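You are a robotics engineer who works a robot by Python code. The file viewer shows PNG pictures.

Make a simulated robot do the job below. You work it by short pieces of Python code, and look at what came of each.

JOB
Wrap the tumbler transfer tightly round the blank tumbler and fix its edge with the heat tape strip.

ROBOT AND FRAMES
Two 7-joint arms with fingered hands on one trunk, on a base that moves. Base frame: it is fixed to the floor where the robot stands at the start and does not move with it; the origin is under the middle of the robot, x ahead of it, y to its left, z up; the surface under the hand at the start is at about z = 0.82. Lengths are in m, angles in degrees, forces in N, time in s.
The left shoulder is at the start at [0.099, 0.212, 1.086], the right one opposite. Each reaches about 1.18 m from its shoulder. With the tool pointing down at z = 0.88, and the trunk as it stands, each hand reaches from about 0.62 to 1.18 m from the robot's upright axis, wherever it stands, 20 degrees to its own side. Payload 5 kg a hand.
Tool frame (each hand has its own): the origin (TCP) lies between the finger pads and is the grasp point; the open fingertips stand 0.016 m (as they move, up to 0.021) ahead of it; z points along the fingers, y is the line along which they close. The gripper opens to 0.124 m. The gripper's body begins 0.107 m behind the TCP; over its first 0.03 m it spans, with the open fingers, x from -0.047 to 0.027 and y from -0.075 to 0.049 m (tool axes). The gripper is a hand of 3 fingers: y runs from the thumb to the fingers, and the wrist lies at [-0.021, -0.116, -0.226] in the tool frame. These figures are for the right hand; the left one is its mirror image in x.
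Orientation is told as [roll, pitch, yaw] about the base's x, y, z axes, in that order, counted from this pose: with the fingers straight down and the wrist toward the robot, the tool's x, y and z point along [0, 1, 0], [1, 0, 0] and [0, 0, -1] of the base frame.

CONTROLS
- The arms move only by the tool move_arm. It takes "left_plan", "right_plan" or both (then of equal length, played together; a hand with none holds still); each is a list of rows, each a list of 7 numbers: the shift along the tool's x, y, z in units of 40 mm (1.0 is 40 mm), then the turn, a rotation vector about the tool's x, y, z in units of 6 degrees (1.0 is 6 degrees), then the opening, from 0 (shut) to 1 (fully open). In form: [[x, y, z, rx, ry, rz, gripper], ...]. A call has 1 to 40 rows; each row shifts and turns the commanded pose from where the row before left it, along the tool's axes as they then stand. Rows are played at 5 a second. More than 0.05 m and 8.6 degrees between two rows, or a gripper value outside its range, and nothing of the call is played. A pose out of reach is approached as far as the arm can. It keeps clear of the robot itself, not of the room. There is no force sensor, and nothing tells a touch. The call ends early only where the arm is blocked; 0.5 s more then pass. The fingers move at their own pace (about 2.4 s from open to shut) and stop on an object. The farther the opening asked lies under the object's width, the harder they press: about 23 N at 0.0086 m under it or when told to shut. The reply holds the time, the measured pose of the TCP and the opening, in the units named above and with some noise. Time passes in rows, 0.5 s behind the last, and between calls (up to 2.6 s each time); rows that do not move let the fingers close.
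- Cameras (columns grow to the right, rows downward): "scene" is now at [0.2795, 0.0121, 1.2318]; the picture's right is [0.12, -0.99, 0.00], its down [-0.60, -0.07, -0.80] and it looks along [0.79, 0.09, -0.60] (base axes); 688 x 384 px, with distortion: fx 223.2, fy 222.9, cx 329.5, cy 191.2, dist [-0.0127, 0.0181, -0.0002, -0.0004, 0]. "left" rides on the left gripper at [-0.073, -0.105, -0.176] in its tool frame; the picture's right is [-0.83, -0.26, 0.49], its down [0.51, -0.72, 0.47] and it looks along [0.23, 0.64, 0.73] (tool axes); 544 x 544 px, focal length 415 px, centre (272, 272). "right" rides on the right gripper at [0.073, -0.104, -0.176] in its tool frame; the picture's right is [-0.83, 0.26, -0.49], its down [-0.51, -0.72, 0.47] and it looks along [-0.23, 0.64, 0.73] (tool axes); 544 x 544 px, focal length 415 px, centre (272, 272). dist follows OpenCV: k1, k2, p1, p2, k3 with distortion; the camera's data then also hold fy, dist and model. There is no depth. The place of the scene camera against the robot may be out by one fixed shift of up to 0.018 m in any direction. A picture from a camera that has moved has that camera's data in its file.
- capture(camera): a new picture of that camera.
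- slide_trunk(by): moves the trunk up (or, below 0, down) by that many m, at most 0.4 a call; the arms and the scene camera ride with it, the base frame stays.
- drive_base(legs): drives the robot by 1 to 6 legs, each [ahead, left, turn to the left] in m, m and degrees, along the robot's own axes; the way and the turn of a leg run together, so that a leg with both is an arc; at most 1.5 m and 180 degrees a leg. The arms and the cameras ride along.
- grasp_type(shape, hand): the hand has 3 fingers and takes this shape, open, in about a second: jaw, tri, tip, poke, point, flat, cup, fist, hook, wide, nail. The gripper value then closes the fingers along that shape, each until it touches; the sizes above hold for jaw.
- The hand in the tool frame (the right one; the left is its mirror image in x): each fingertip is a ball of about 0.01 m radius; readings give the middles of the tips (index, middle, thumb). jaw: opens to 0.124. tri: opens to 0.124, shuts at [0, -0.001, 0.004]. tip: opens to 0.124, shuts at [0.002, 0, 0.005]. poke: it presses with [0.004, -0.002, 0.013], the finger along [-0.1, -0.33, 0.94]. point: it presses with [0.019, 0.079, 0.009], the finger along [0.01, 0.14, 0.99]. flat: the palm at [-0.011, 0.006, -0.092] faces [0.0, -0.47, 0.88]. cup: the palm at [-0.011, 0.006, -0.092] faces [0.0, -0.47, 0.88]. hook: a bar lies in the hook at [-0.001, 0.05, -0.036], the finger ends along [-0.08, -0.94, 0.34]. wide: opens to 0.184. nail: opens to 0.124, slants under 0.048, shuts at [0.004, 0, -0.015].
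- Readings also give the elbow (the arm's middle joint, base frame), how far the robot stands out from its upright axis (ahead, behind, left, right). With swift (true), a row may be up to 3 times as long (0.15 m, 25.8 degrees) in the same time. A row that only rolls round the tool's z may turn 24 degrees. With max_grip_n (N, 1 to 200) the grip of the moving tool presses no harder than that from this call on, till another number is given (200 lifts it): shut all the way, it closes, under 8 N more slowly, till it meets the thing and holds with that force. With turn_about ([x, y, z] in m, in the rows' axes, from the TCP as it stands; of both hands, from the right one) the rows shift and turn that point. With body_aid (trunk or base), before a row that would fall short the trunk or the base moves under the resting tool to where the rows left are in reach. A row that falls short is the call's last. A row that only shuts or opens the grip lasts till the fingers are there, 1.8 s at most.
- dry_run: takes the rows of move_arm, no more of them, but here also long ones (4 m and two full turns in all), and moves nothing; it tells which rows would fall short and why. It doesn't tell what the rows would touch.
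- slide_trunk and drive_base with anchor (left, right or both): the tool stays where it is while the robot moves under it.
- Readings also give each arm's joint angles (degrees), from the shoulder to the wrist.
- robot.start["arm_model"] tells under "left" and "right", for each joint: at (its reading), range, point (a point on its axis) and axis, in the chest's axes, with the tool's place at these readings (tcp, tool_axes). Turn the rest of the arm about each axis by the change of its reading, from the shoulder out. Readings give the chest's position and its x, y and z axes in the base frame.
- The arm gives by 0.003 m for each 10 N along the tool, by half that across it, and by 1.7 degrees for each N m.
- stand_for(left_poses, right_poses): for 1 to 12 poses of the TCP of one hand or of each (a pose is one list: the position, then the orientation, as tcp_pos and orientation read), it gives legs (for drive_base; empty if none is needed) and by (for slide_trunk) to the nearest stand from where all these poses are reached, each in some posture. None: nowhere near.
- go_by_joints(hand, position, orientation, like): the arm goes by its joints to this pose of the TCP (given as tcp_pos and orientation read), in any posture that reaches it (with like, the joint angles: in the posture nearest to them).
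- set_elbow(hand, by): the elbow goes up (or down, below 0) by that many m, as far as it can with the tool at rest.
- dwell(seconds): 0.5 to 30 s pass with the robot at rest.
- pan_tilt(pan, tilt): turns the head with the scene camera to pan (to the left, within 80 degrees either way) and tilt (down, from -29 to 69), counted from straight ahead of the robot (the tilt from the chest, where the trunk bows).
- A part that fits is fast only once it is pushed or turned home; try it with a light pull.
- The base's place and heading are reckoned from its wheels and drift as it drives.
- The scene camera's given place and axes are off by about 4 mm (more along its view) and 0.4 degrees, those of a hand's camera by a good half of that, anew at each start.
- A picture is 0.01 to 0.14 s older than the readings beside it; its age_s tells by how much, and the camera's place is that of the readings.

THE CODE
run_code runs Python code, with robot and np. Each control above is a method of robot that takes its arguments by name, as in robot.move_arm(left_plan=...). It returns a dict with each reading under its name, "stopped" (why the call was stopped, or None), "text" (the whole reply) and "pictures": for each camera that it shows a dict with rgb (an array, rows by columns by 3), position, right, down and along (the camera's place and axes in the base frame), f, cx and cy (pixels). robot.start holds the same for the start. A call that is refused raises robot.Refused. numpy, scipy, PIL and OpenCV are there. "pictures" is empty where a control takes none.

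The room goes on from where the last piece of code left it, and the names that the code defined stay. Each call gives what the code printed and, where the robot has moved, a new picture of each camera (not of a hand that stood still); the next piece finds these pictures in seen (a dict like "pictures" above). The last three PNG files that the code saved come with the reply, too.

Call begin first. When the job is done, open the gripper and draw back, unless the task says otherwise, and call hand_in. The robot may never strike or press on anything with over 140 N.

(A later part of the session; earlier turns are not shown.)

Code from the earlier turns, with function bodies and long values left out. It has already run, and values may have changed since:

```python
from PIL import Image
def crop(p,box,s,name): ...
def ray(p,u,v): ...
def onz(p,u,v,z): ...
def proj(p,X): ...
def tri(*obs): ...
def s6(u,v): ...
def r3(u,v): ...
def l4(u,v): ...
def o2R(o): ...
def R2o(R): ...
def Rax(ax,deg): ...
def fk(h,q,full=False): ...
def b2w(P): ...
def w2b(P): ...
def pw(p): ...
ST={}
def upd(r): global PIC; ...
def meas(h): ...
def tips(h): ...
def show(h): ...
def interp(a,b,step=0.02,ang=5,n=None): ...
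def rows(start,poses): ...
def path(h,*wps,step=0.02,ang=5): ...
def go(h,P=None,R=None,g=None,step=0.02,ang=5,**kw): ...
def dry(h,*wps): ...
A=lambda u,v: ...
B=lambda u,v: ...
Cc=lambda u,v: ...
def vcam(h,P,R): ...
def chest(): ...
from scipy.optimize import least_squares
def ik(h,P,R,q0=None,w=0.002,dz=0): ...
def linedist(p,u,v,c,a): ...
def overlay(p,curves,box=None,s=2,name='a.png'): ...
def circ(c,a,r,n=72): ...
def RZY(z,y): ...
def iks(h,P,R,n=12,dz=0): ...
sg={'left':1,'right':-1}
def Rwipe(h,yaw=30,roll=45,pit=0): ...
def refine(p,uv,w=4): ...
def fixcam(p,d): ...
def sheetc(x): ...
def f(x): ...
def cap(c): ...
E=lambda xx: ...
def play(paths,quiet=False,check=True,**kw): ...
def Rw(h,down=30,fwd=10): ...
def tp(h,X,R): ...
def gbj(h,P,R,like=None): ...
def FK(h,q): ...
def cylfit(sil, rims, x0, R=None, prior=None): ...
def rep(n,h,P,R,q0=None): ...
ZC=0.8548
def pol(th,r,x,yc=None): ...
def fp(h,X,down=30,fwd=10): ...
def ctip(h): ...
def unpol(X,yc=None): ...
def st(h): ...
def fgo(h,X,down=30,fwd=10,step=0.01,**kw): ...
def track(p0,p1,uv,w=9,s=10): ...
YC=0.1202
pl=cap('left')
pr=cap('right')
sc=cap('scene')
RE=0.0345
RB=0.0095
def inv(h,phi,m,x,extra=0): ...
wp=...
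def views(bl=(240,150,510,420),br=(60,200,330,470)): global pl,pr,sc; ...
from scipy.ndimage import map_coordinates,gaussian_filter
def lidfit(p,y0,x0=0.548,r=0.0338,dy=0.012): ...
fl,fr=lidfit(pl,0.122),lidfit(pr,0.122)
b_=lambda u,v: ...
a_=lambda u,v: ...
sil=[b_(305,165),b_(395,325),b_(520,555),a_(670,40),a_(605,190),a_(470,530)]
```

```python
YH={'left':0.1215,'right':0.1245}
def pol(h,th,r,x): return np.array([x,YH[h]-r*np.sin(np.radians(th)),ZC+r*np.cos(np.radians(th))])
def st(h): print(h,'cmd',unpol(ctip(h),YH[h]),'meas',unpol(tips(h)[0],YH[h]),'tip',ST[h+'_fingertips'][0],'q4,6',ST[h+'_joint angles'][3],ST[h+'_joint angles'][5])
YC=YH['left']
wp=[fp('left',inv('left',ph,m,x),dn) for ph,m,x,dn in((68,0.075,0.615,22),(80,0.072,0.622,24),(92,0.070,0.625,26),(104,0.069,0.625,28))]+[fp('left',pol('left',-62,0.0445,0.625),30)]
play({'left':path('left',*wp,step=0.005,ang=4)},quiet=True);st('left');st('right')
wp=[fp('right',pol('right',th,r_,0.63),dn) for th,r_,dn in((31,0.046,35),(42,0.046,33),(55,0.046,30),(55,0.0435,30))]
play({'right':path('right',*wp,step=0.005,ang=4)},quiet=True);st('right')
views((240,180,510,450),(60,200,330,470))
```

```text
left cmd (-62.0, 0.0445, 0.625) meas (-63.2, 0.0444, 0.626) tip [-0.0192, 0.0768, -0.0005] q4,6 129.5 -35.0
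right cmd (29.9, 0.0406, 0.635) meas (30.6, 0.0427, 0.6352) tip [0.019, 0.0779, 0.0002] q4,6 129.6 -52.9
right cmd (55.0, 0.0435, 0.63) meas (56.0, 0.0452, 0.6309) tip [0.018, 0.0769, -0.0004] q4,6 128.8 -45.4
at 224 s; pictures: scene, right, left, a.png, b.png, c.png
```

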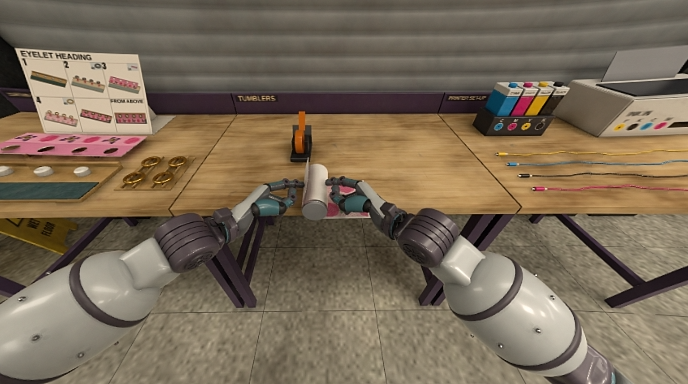

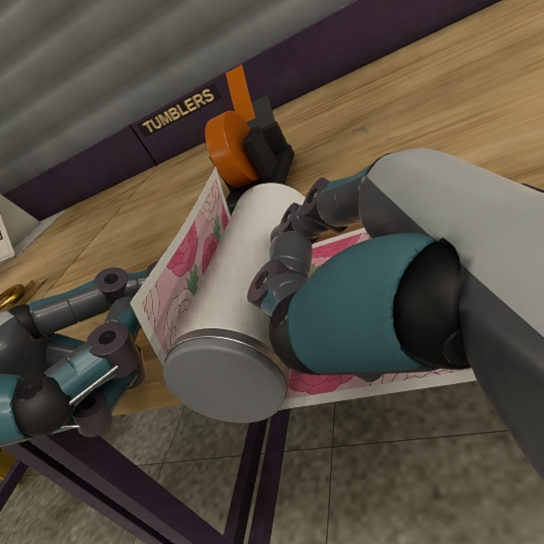

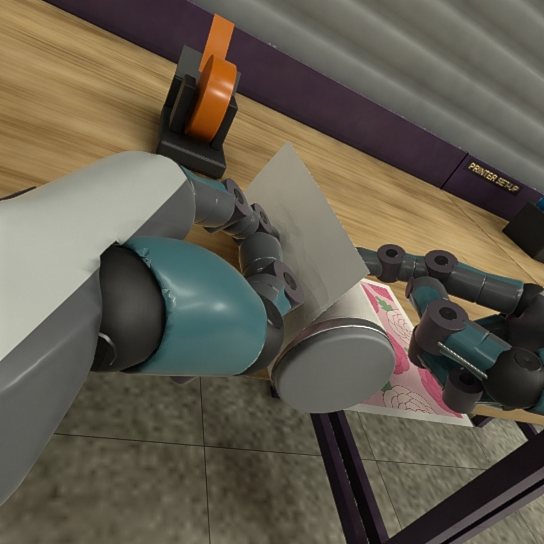

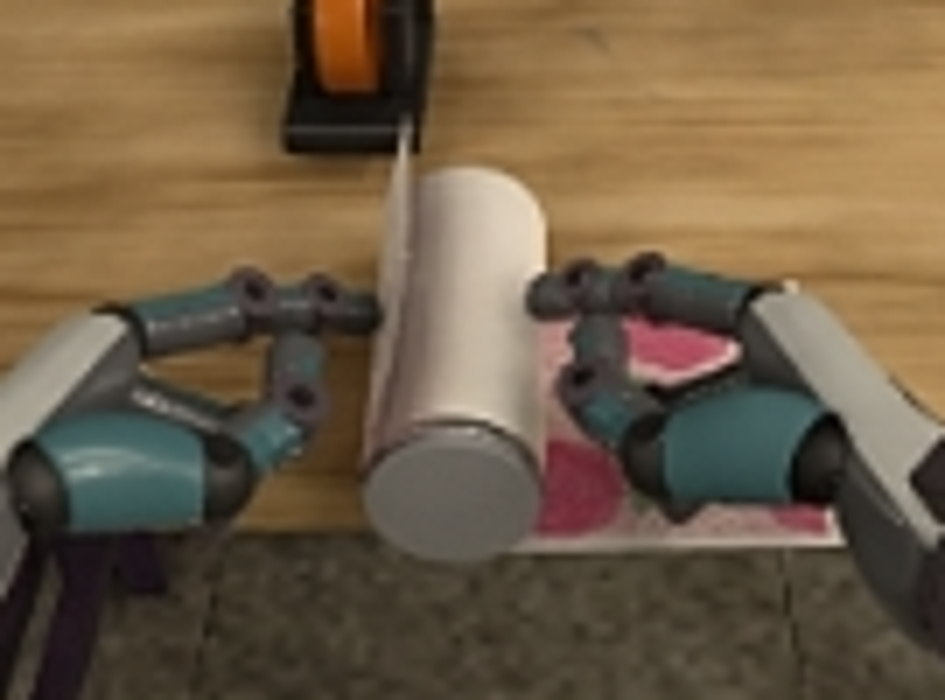

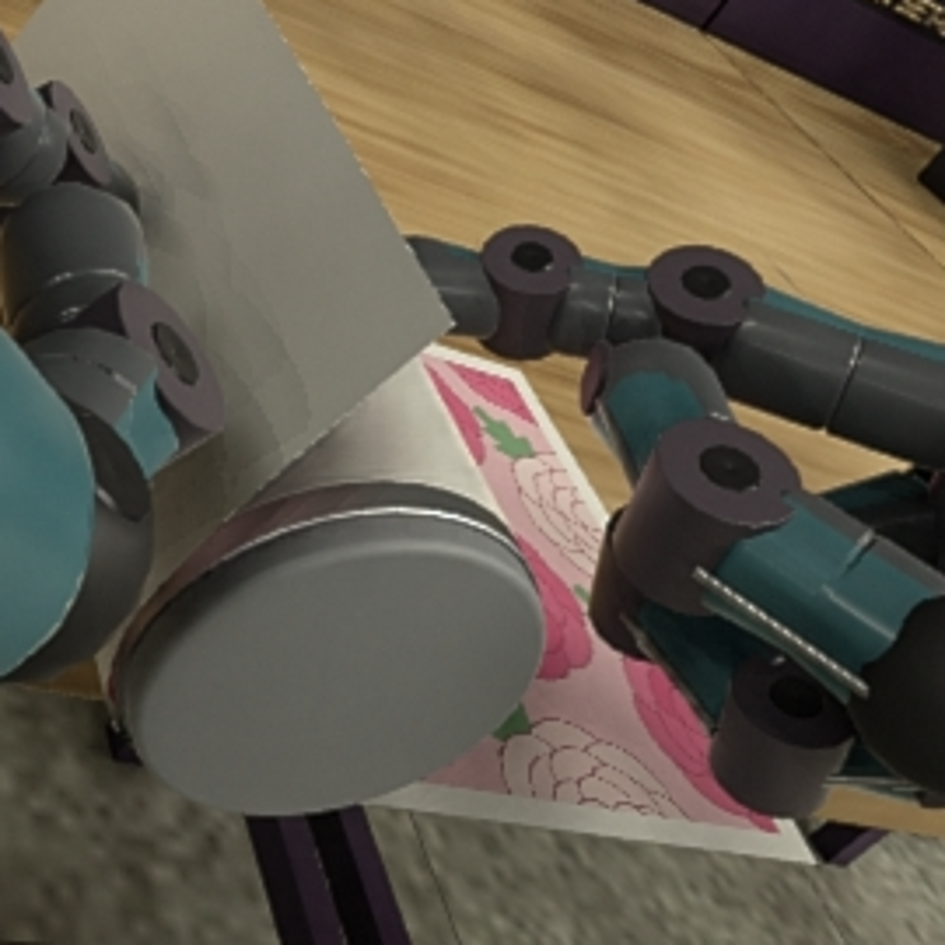

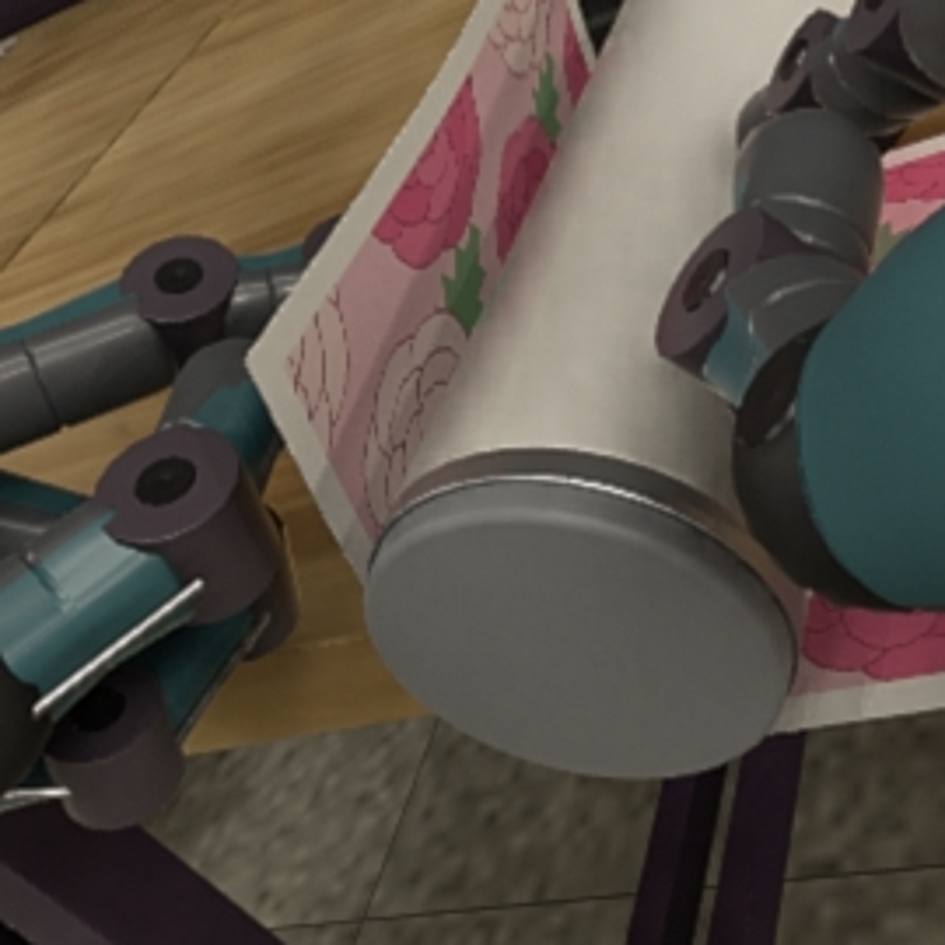

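```python
def lidfit(p,y0,x0,r=0.0335,dy=0.009):
    im=gaussian_filter(np.log(p['rgb'].astype(float)+20),(0.6,0.6,0));best=[]
    t=np.radians(np.arange(60,301,3));U=np.stack([0*t,np.sin(t),np.cos(t)],1)
    for y in np.arange(y0-dy,y0+dy,0.0004):
      for x in np.arange(x0-0.006,x0+0.0061,0.0005):
        c=np.array([x,y,ZC]);a=proj(p,c+U*(r-0.0005))-.5;b=proj(p,c+U*(r+0.0005))-.5
        d=np.sqrt(sum((map_coordinates(im[...,k],a.T[::-1],order=1,mode='nearest')-map_coordinates(im[...,k],b.T[::-1],order=1,mode='nearest'))**2 for k in range(3)))
        best.append((np.minimum(d,0.25).mean(),x,y))
    s,x,y=max(best);return float(round(x,4)),float(round(y,4)),float(round(s,3))
def lids():
    fl,fr=lidfit(pl,YH['left'],0.545),lidfit(pr,YH['right'],0.543);print('lid L',fl,'R',fr);return fl,fr
def onx(p,u,v,x):
    o,d=ray(p,u,v);return o+d*(x-o[0])/d[0]
fl,fr=lids()
X,e=tri((pl,240+454/3.5,180+325/3.5),(pr,60+245/3.5,200+357/3.5));print(X,e,unpol(X,(fl[1]+fr[1])/2))
overlay(pl,[circ([fl[0],fl[1],ZC],[1,0,0],0.0335)],(255,280,415,420),5,'a.png');overlay(pr,[circ([fr[0],fr[1],ZC],[1,0,0],0.0335)],(150,300,310,440),5,'b.png')
```

```text
lid L (0.5465, 0.1197, 0.192) R (0.543, 0.1231, 0.197)
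[0.5521 0.1418 0.9188] [0.0007, 0.0007] (-17.7, 0.0672, 0.5521)
at 224 s; pictures: a.png, b.png
```

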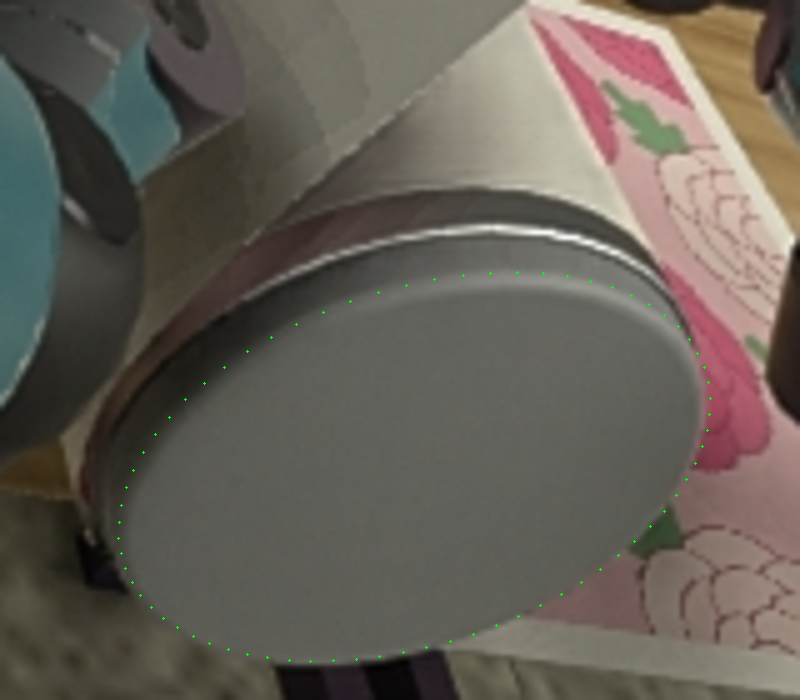

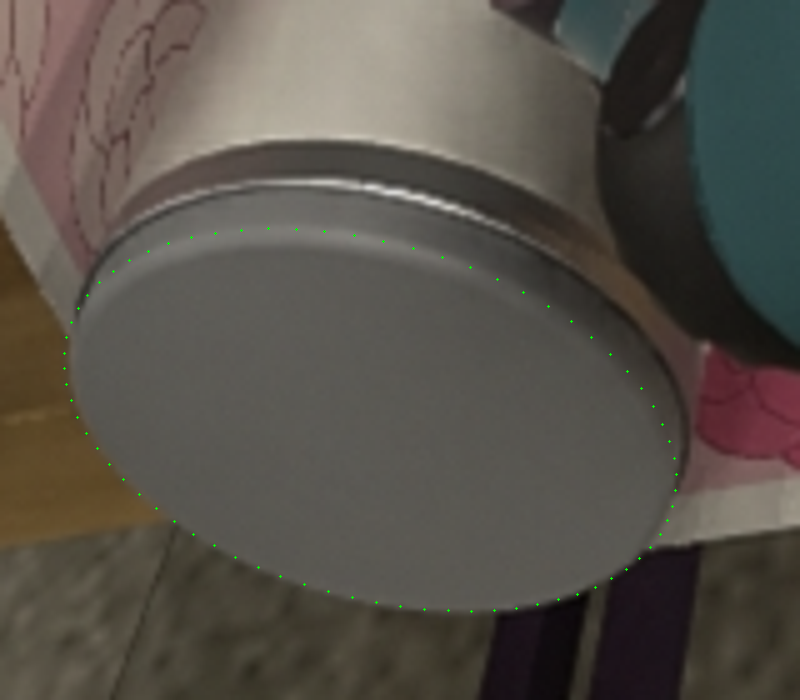

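```python
YH={'left':0.1185,'right':0.122}
wp=[fp('left',pol('left',th,r_,0.625),dn) for th,r_,dn in((-58,0.045,30),(-50,0.0435,30),(-42,0.0425,30),(-33,0.042,30),(-25,0.0415,30))]
play({'left':path('left',*wp,step=0.003,ang=4)},quiet=True);st('left');st('right')
views((240,200,510,470),(60,200,330,470));fl,fr=lids()
```

```text
left cmd (-25.0, 0.0415, 0.625) meas (-28.2, 0.042, 0.6268) tip [-0.018, 0.0786, -0.0002] q4,6 130.8 -39.9
right cmd (53.0, 0.0415, 0.63) meas (54.3, 0.0456, 0.632) tip [0.0188, 0.0789, -0.0003] q4,6 128.9 -45.5
lid L (0.548, 0.1131, 0.161) R (0.5415, 0.1158, 0.179)
at 228 s; pictures: scene, left, a.png, b.png, c.png
```

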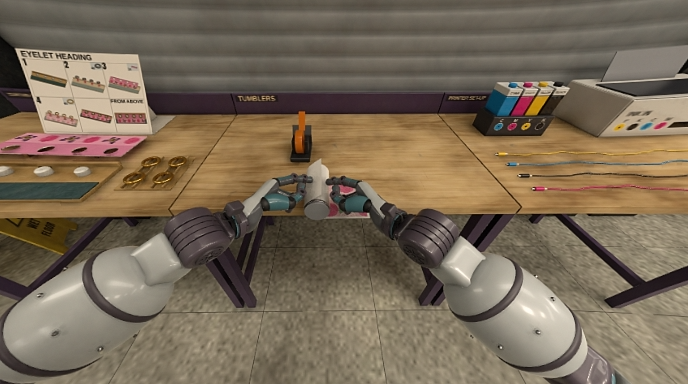

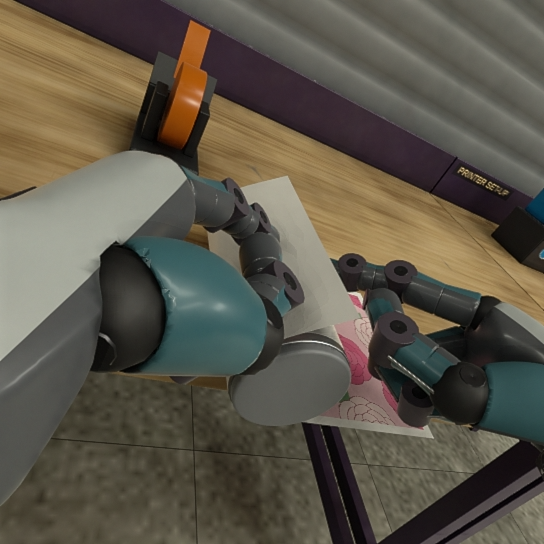

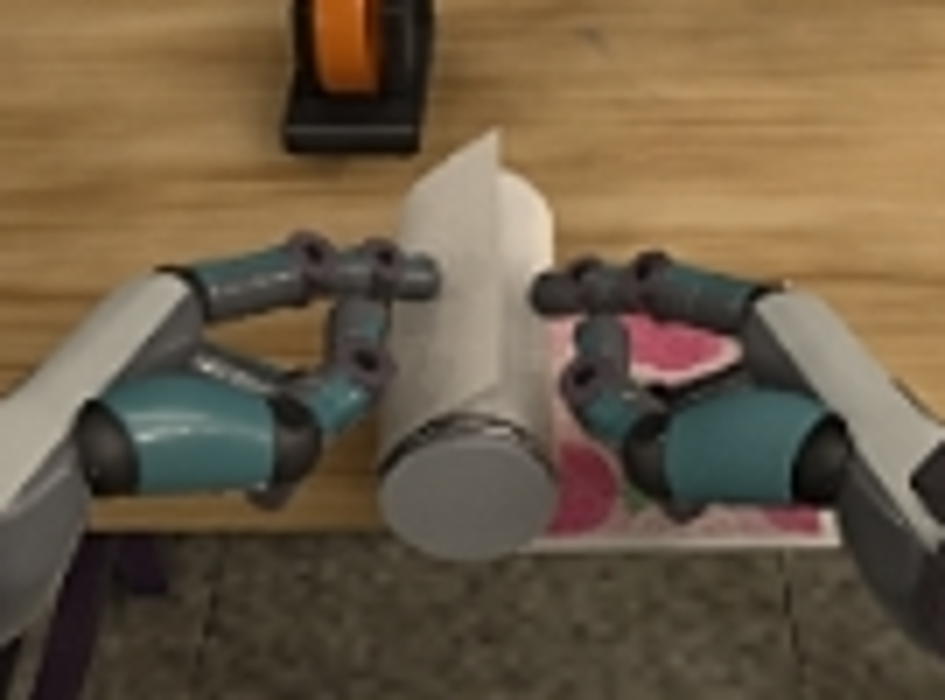

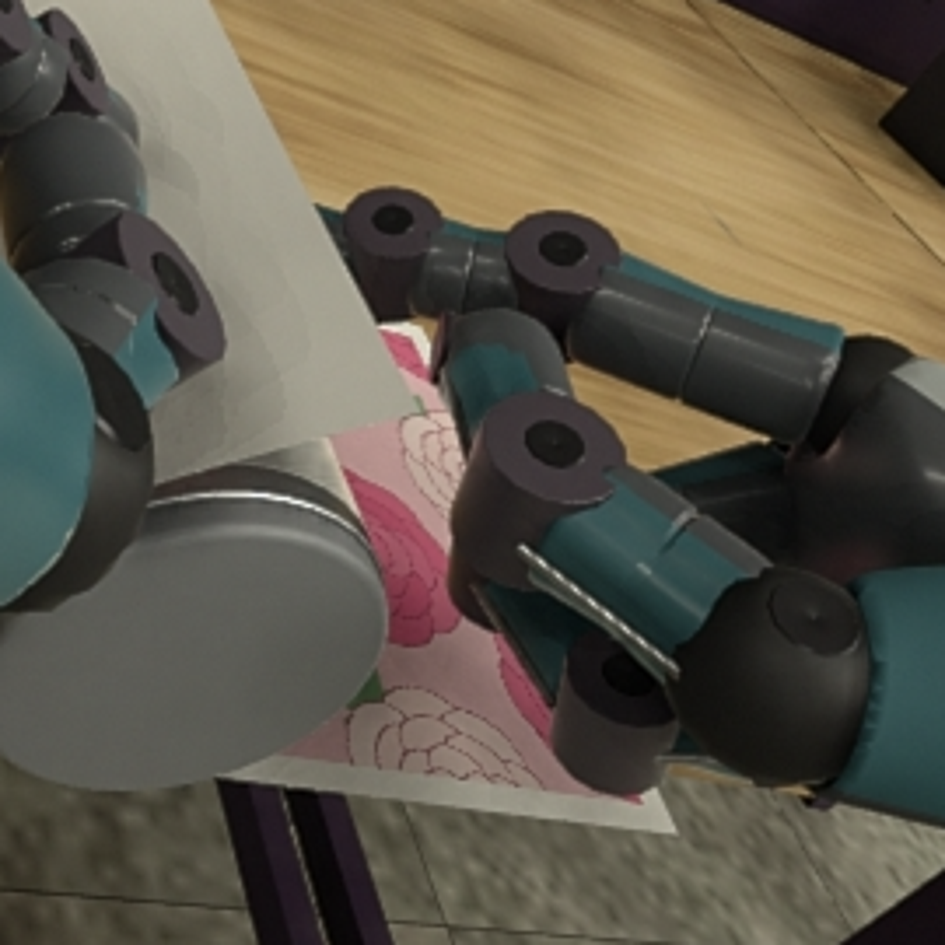

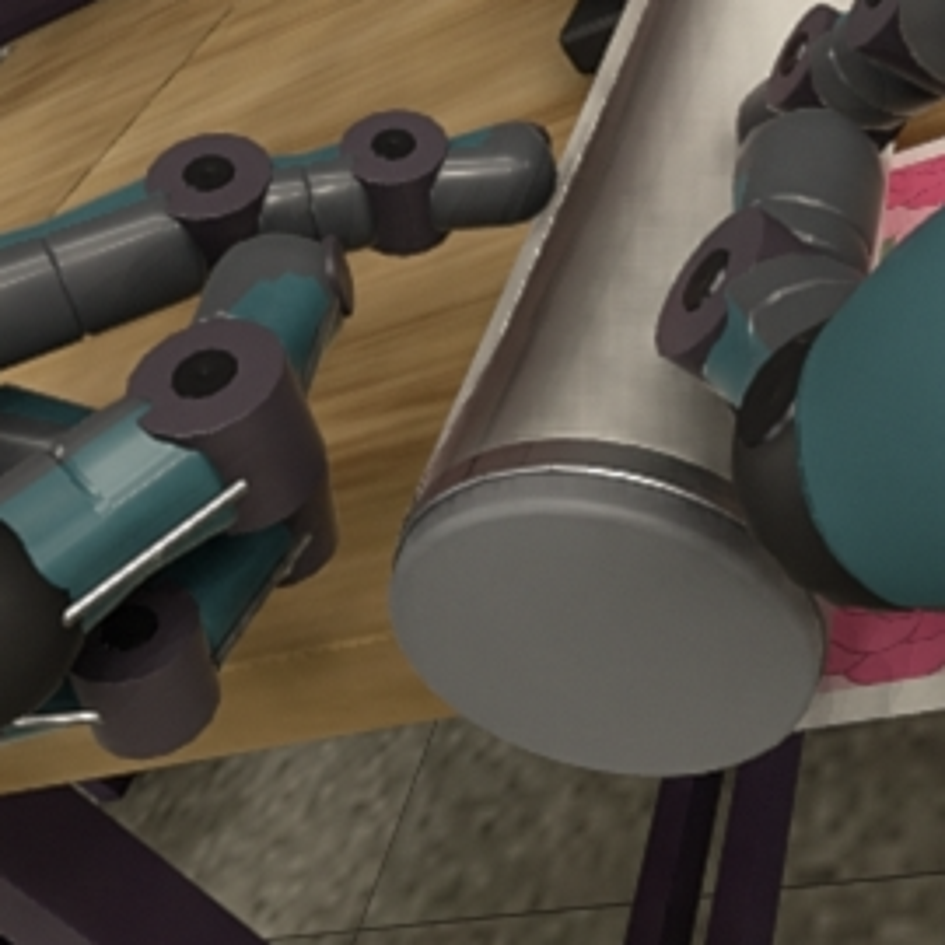

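```python
def tumpose():
    return
Xn=onx(pl,240+425/3.5,200+407/3.5,0.5535);Xf=onx(pl,289,176,0.7145);print(Xn,Xf,unpol(Xn,fl[1]),unpol(Xf,fl[1]))
print(tri((pl,240+425/3.5,200+407/3.5),(sc,250+500/7,140+382/7)),tri((pl,289,176),(sc,250+497/7,140+130/7)))
print('B corners',onz(pl,240+677/3.5,200+834/3.5,.8207),onz(pl,240+417/3.5,200+323/3.5,.8207))
Image.fromarray(pr['rgb']).crop((100,120,400,420)).resize((1050,1050),Image.BICUBIC).save('a.png')
overlay(sc,[circ([0.545,0.1145,ZC],[1,0,0],0.034),circ([0.712,0.1145,ZC],[1,0,0],0.034),np.array([tips('left')[0],tips('right')[0]])],(290,150,350,230),12,'b.png')
```

```text
[0.5535 0.104  0.9123] [0.7145 0.1068 0.9105] (9.0, 0.0582, 0.5535) (6.4, 0.056, 0.7145)
(array([0.5511, 0.1047, 0.9116]), [0.002, 0.002]) (array([0.7064, 0.109 , 0.9117]), [0.0018, 0.0018])
B corners [ 0.5545 -0.0293  0.8207] [ 0.7204 -0.0296  0.8207]
at 228 s; pictures: a.png, b.png
```

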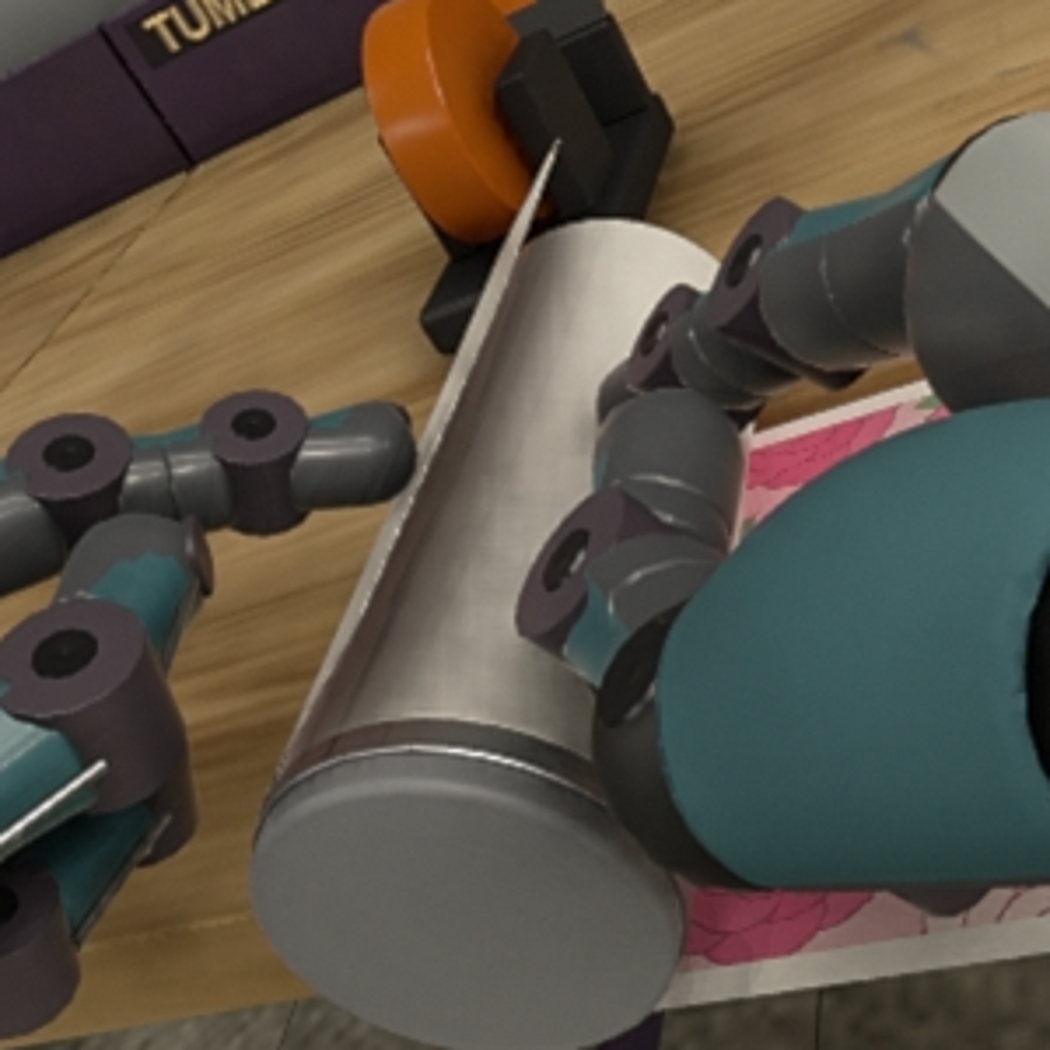

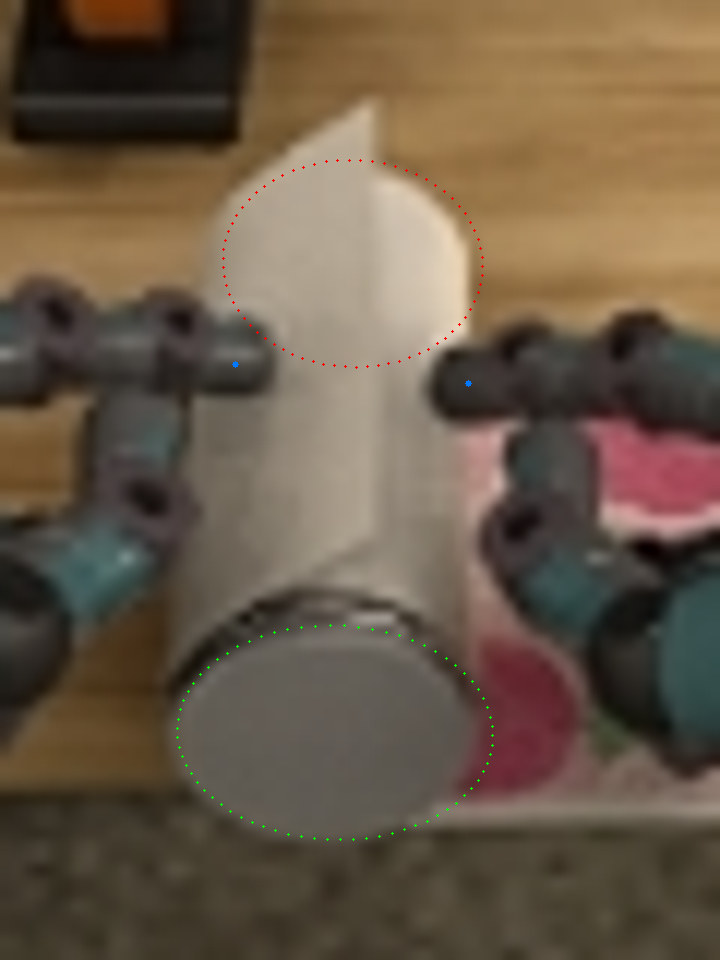

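```python
YH={'left':0.1138,'right':0.1165};st('left');st('right')
wp=[fp('left',pol('left',th,r_,0.625),dn) for th,r_,dn in((-26,0.0425,30),(-18,0.042,29),(-10,0.0415,28))]
play({'left':path('left',*wp,step=0.003,ang=4)},quiet=True);st('left');st('right')
views((200,200,470,470),(100,170,370,440));fl,fr=lids()
```

```text
left cmd (-30.6, 0.0437, 0.625) meas (-33.5, 0.0444, 0.6268) tip [-0.018, 0.0786, -0.0002] q4,6 130.8 -39.9
right cmd (47.9, 0.0372, 0.63) meas (49.9, 0.0413, 0.632) tip [0.0188, 0.0789, -0.0003] q4,6 128.9 -45.5
left cmd (-10.0, 0.0415, 0.625) meas (-13.3, 0.0435, 0.6273) tip [-0.0193, 0.0786, -0.0005] q4,6 130.7 -40.6
right cmd (47.9, 0.0372, 0.63) meas (49.0, 0.0407, 0.6307) tip [0.0188, 0.0774, 0.0003] q4,6 128.9 -45.5
lid L (0.546, 0.1124, 0.135) R (0.541, 0.1151, 0.185)
at 230 s; pictures: scene, right, left, a.png, b.png, c.png
```

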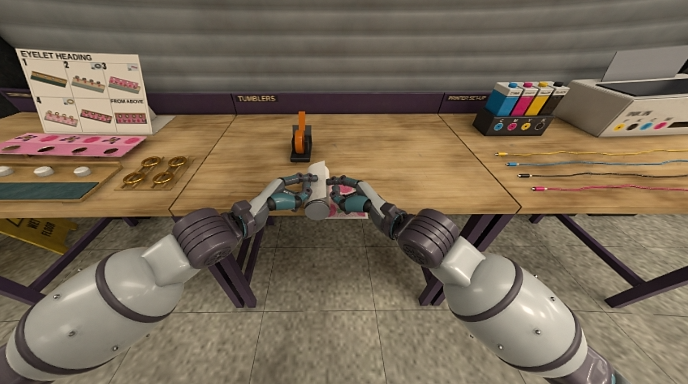

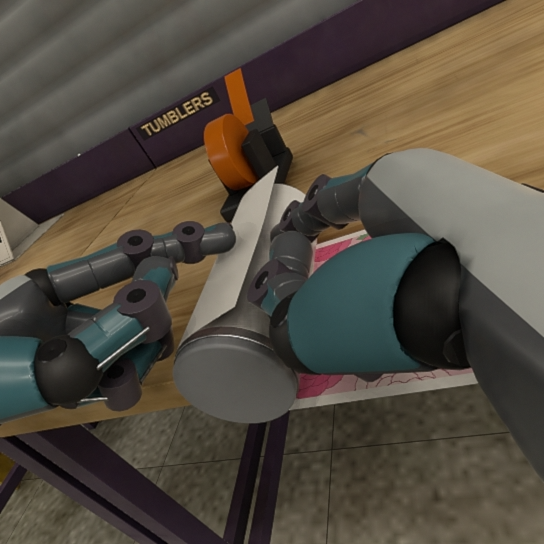

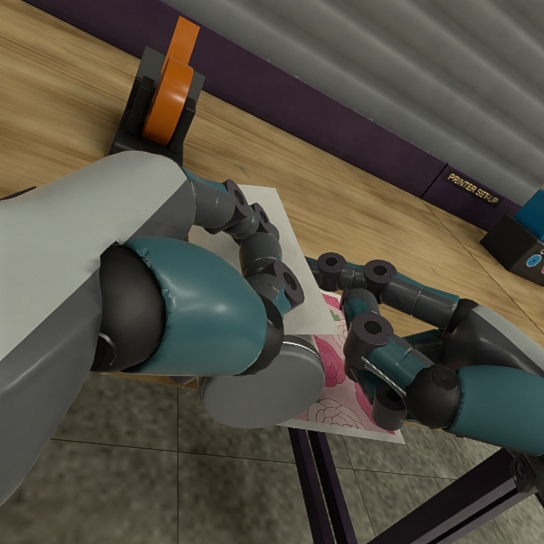

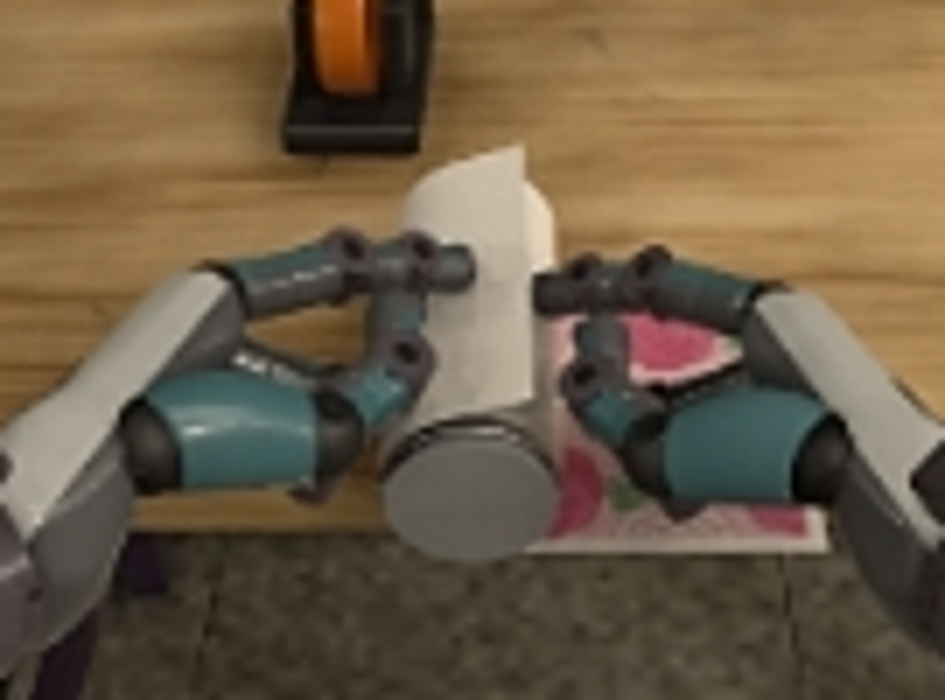

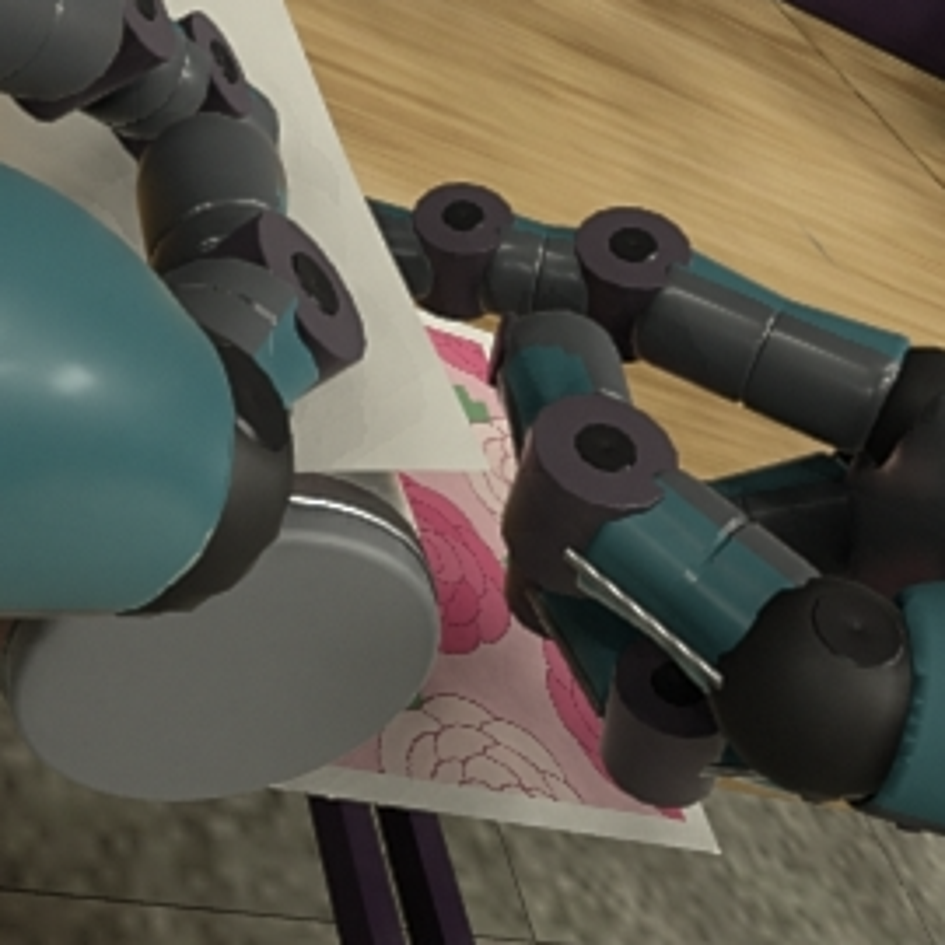

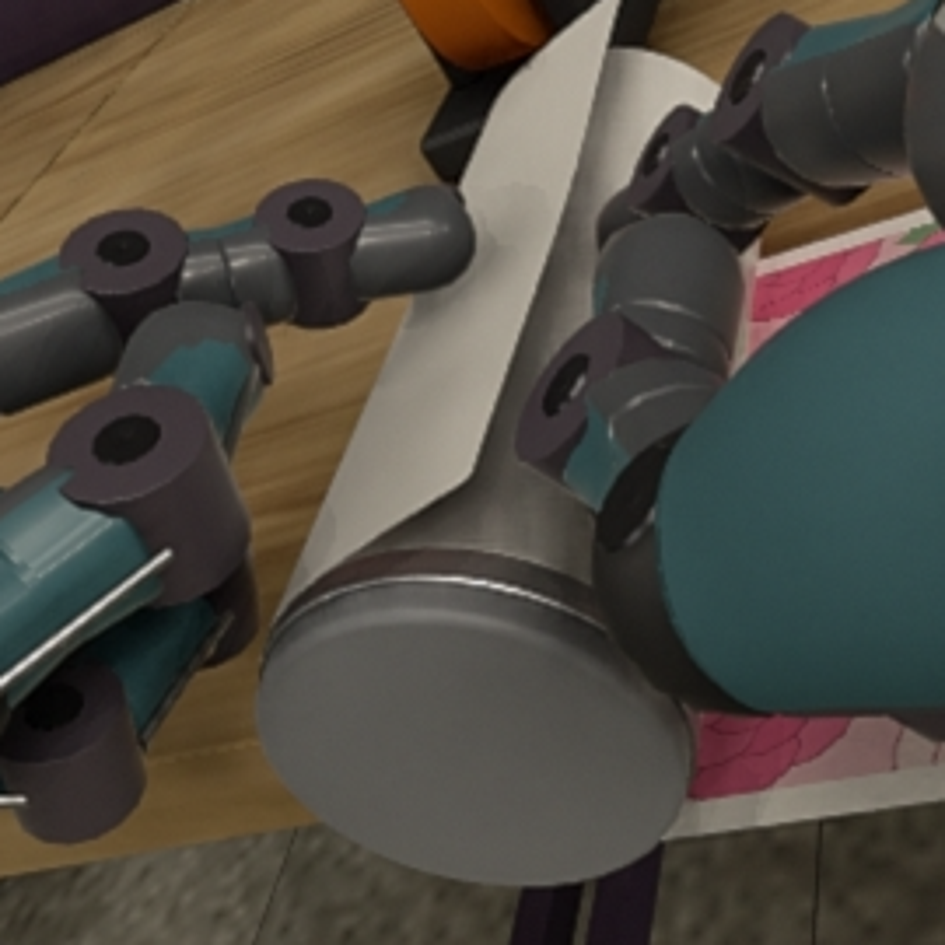

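```python
yc=(fl[1]+fr[1])/2
def flap(X,yc):
    th,r,x=unpol(X,yc);l=np.sqrt(max(r*r-RE*RE,0));t0=th-np.degrees(np.arctan2(l,RE));print('tip th',th,'r',r,'x',x,'free',round(l,4),'leaves at',round(t0,1),'edge when flat',round(t0+np.degrees(l/RE),1))
X,e=tri((pl,200+487/3.5,200+470/3.5),(pr,100+472/3.5,170+476/3.5));flap(X,yc);print(e)
X,e=tri((pl,275,187.5),(pr,276.5,166));flap(X,yc+0.0017);print(e)
print('B corner',onz(pl,200+720/3.5,200+854/3.5,.8207))
```

```text
tip th 27.1 r 0.0486 x 0.5545 free 0.0342 leaves at -17.7 edge when flat 39.2
[0.0019, 0.0019]
tip th 21.9 r 0.0463 x 0.7142 free 0.0309 leaves at -19.9 edge when flat 31.4
[0.0027, 0.0027]
B corner [ 0.5521 -0.0225  0.8207]
at 230 s; pictures: none, as the robot has not moved
```

```python
YH={'left':0.1131,'right':0.1158}
wp=[fp('left',pol('left',th,r_,0.625),dn) for th,r_,dn in((-11,0.0428,28),(-6,0.0428,28),(-1,0.0428,28),(-1,0.041,28))]
play({'left':path('left',*wp,step=0.002,ang=4)},quiet=True);st('left');st('right')
wp=[fp('right',pol('right',th,r_,0.63),dn) for th,r_,dn in((52,0.042,30),(58,0.05,30),(62,0.07,30))]
play({'right':path('right',*wp,step=0.003,ang=4)},quiet=True);st('left');st('right')
views((200,170,470,440),(80,170,350,440));fl,fr=lids()
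```

```text
left cmd (-1.0, 0.041, 0.625) meas (-1.9, 0.0429, 0.6275) tip [-0.019, 0.078, -0.0003] q4,6 130.8 -41.6
right cmd (47.2, 0.0367, 0.63) meas (48.6, 0.0392, 0.6288) tip [0.0188, 0.0774, 0.0003] q4,6 128.9 -45.4
left cmd (-1.0, 0.041, 0.625) meas (-0.9, 0.0427, 0.6264) tip [-0.0189, 0.077, 0.0001] q4,6 130.8 -41.5
right cmd (62.0, 0.07, 0.63) meas (62.4, 0.0718, 0.6319) tip [0.0187, 0.0786, -0.0002] q4,6 129.4 -42.7
lid L (0.5445, 0.1153, 0.169) R (0.5395, 0.1132, 0.126)
at 237 s; pictures: scene, right, left, a.png, b.png, c.png
```

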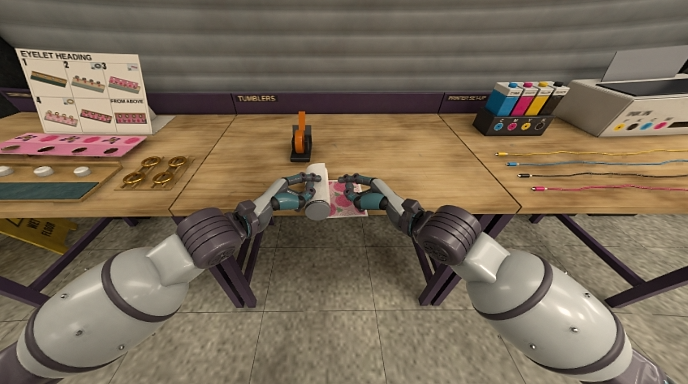

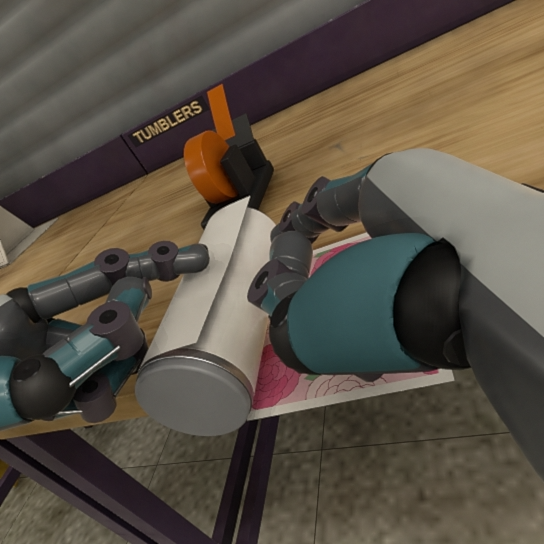

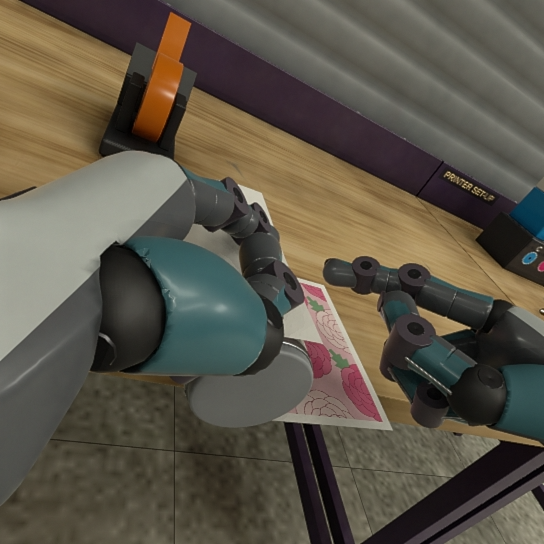

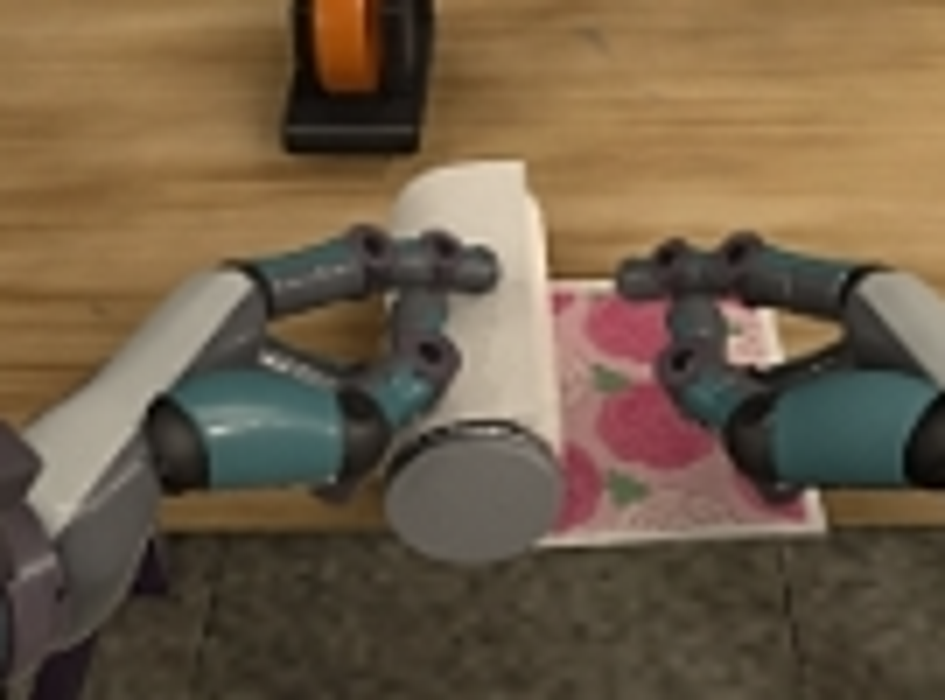

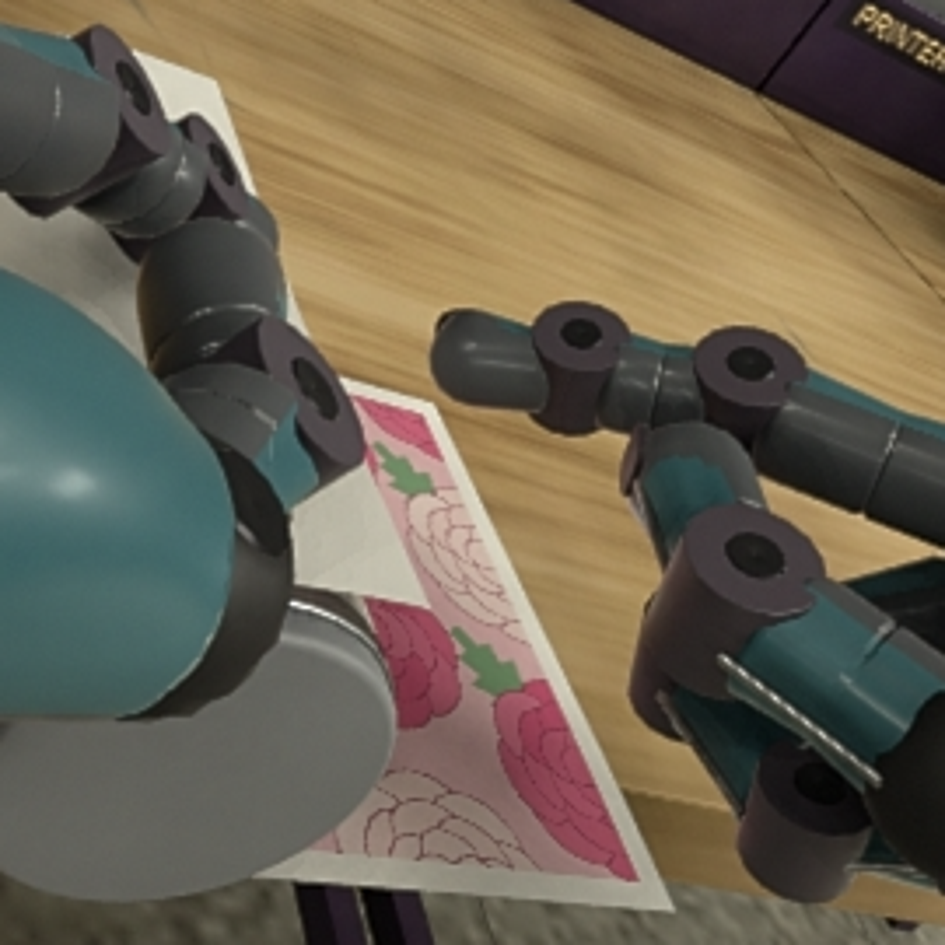

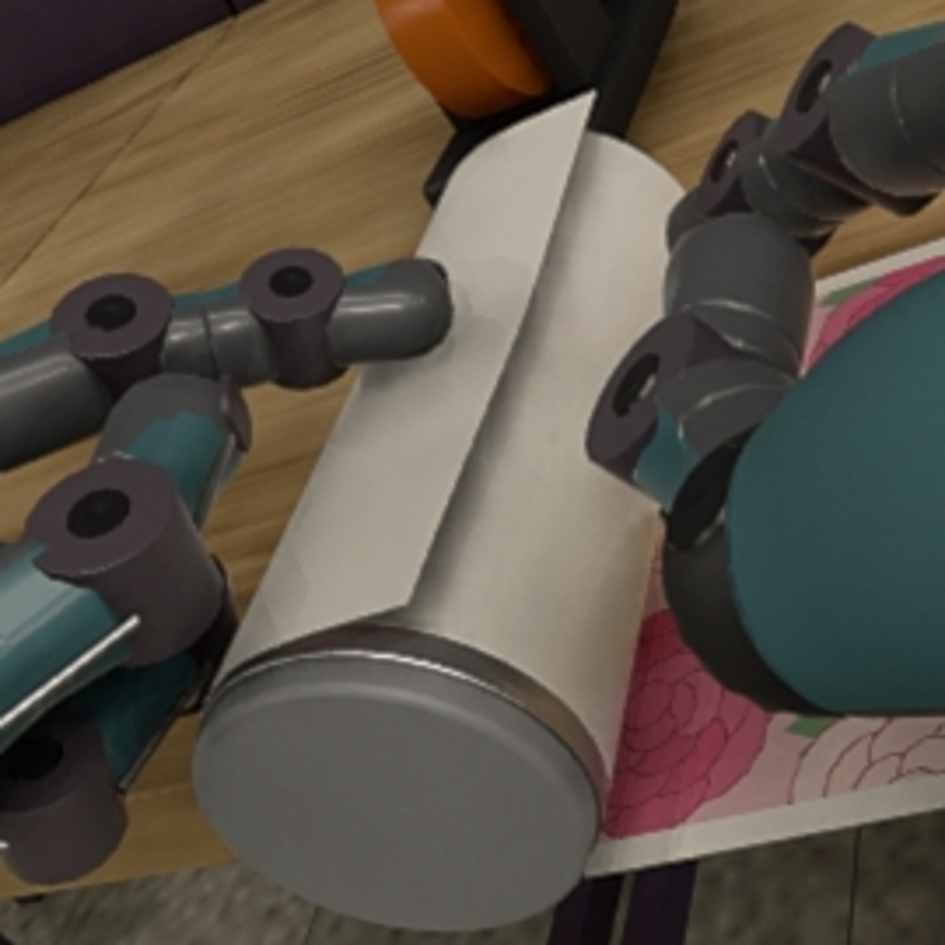

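```python
b_=lambda u,v:(pl,200+u/3.5,170+v/3.5)
a_=lambda u,v:(pr,80+u/3.5,170+v/3.5)
An,e=tri(b_(433,609),a_(408,604));print(An,e);Af,e=tri(b_(217,81),a_(595,90));print(Af,e)
Bn=onz(*b_(675,912),.8207);Bf=onz(*b_(436,405),.8207);print(Bn,Bf,onz(pr,453.5,380.5,.8207),np.degrees(np.arctan2((Bf-Bn)[1],(Bf-Bn)[0])),np.degrees(np.arctan2((Af-An)[1],(Af-An)[0])))
print(lidfit(pl,0.113,0.545),lidfit(pr,0.113,0.542))
overlay(pl,[circ([0.546,0.111,ZC],[1,0.05,0],0.0335)],(170,310,330,450),5,'a.png');overlay(pr,[circ([0.541,0.113,ZC],[1,0.05,0],0.0335),circ([0.709,0.1214,ZC],[1,0.05,0],0.0335)],(120,180,320,450),4,'b.png')
```

```text
[0.5516 0.0887 0.8906] [0.0016, 0.0016]
[0.7131 0.0967 0.8898] [0.0021, 0.0021]
[ 0.5594 -0.0231  0.8207] [ 0.7216 -0.0157  0.8207] [ 0.5557 -0.0235  0.8207] 2.6107366028691628 2.844575447782209
(0.5445, 0.1152, 0.168) (0.5395, 0.1132, 0.126)
at 237 s; pictures: a.png, b.png
```

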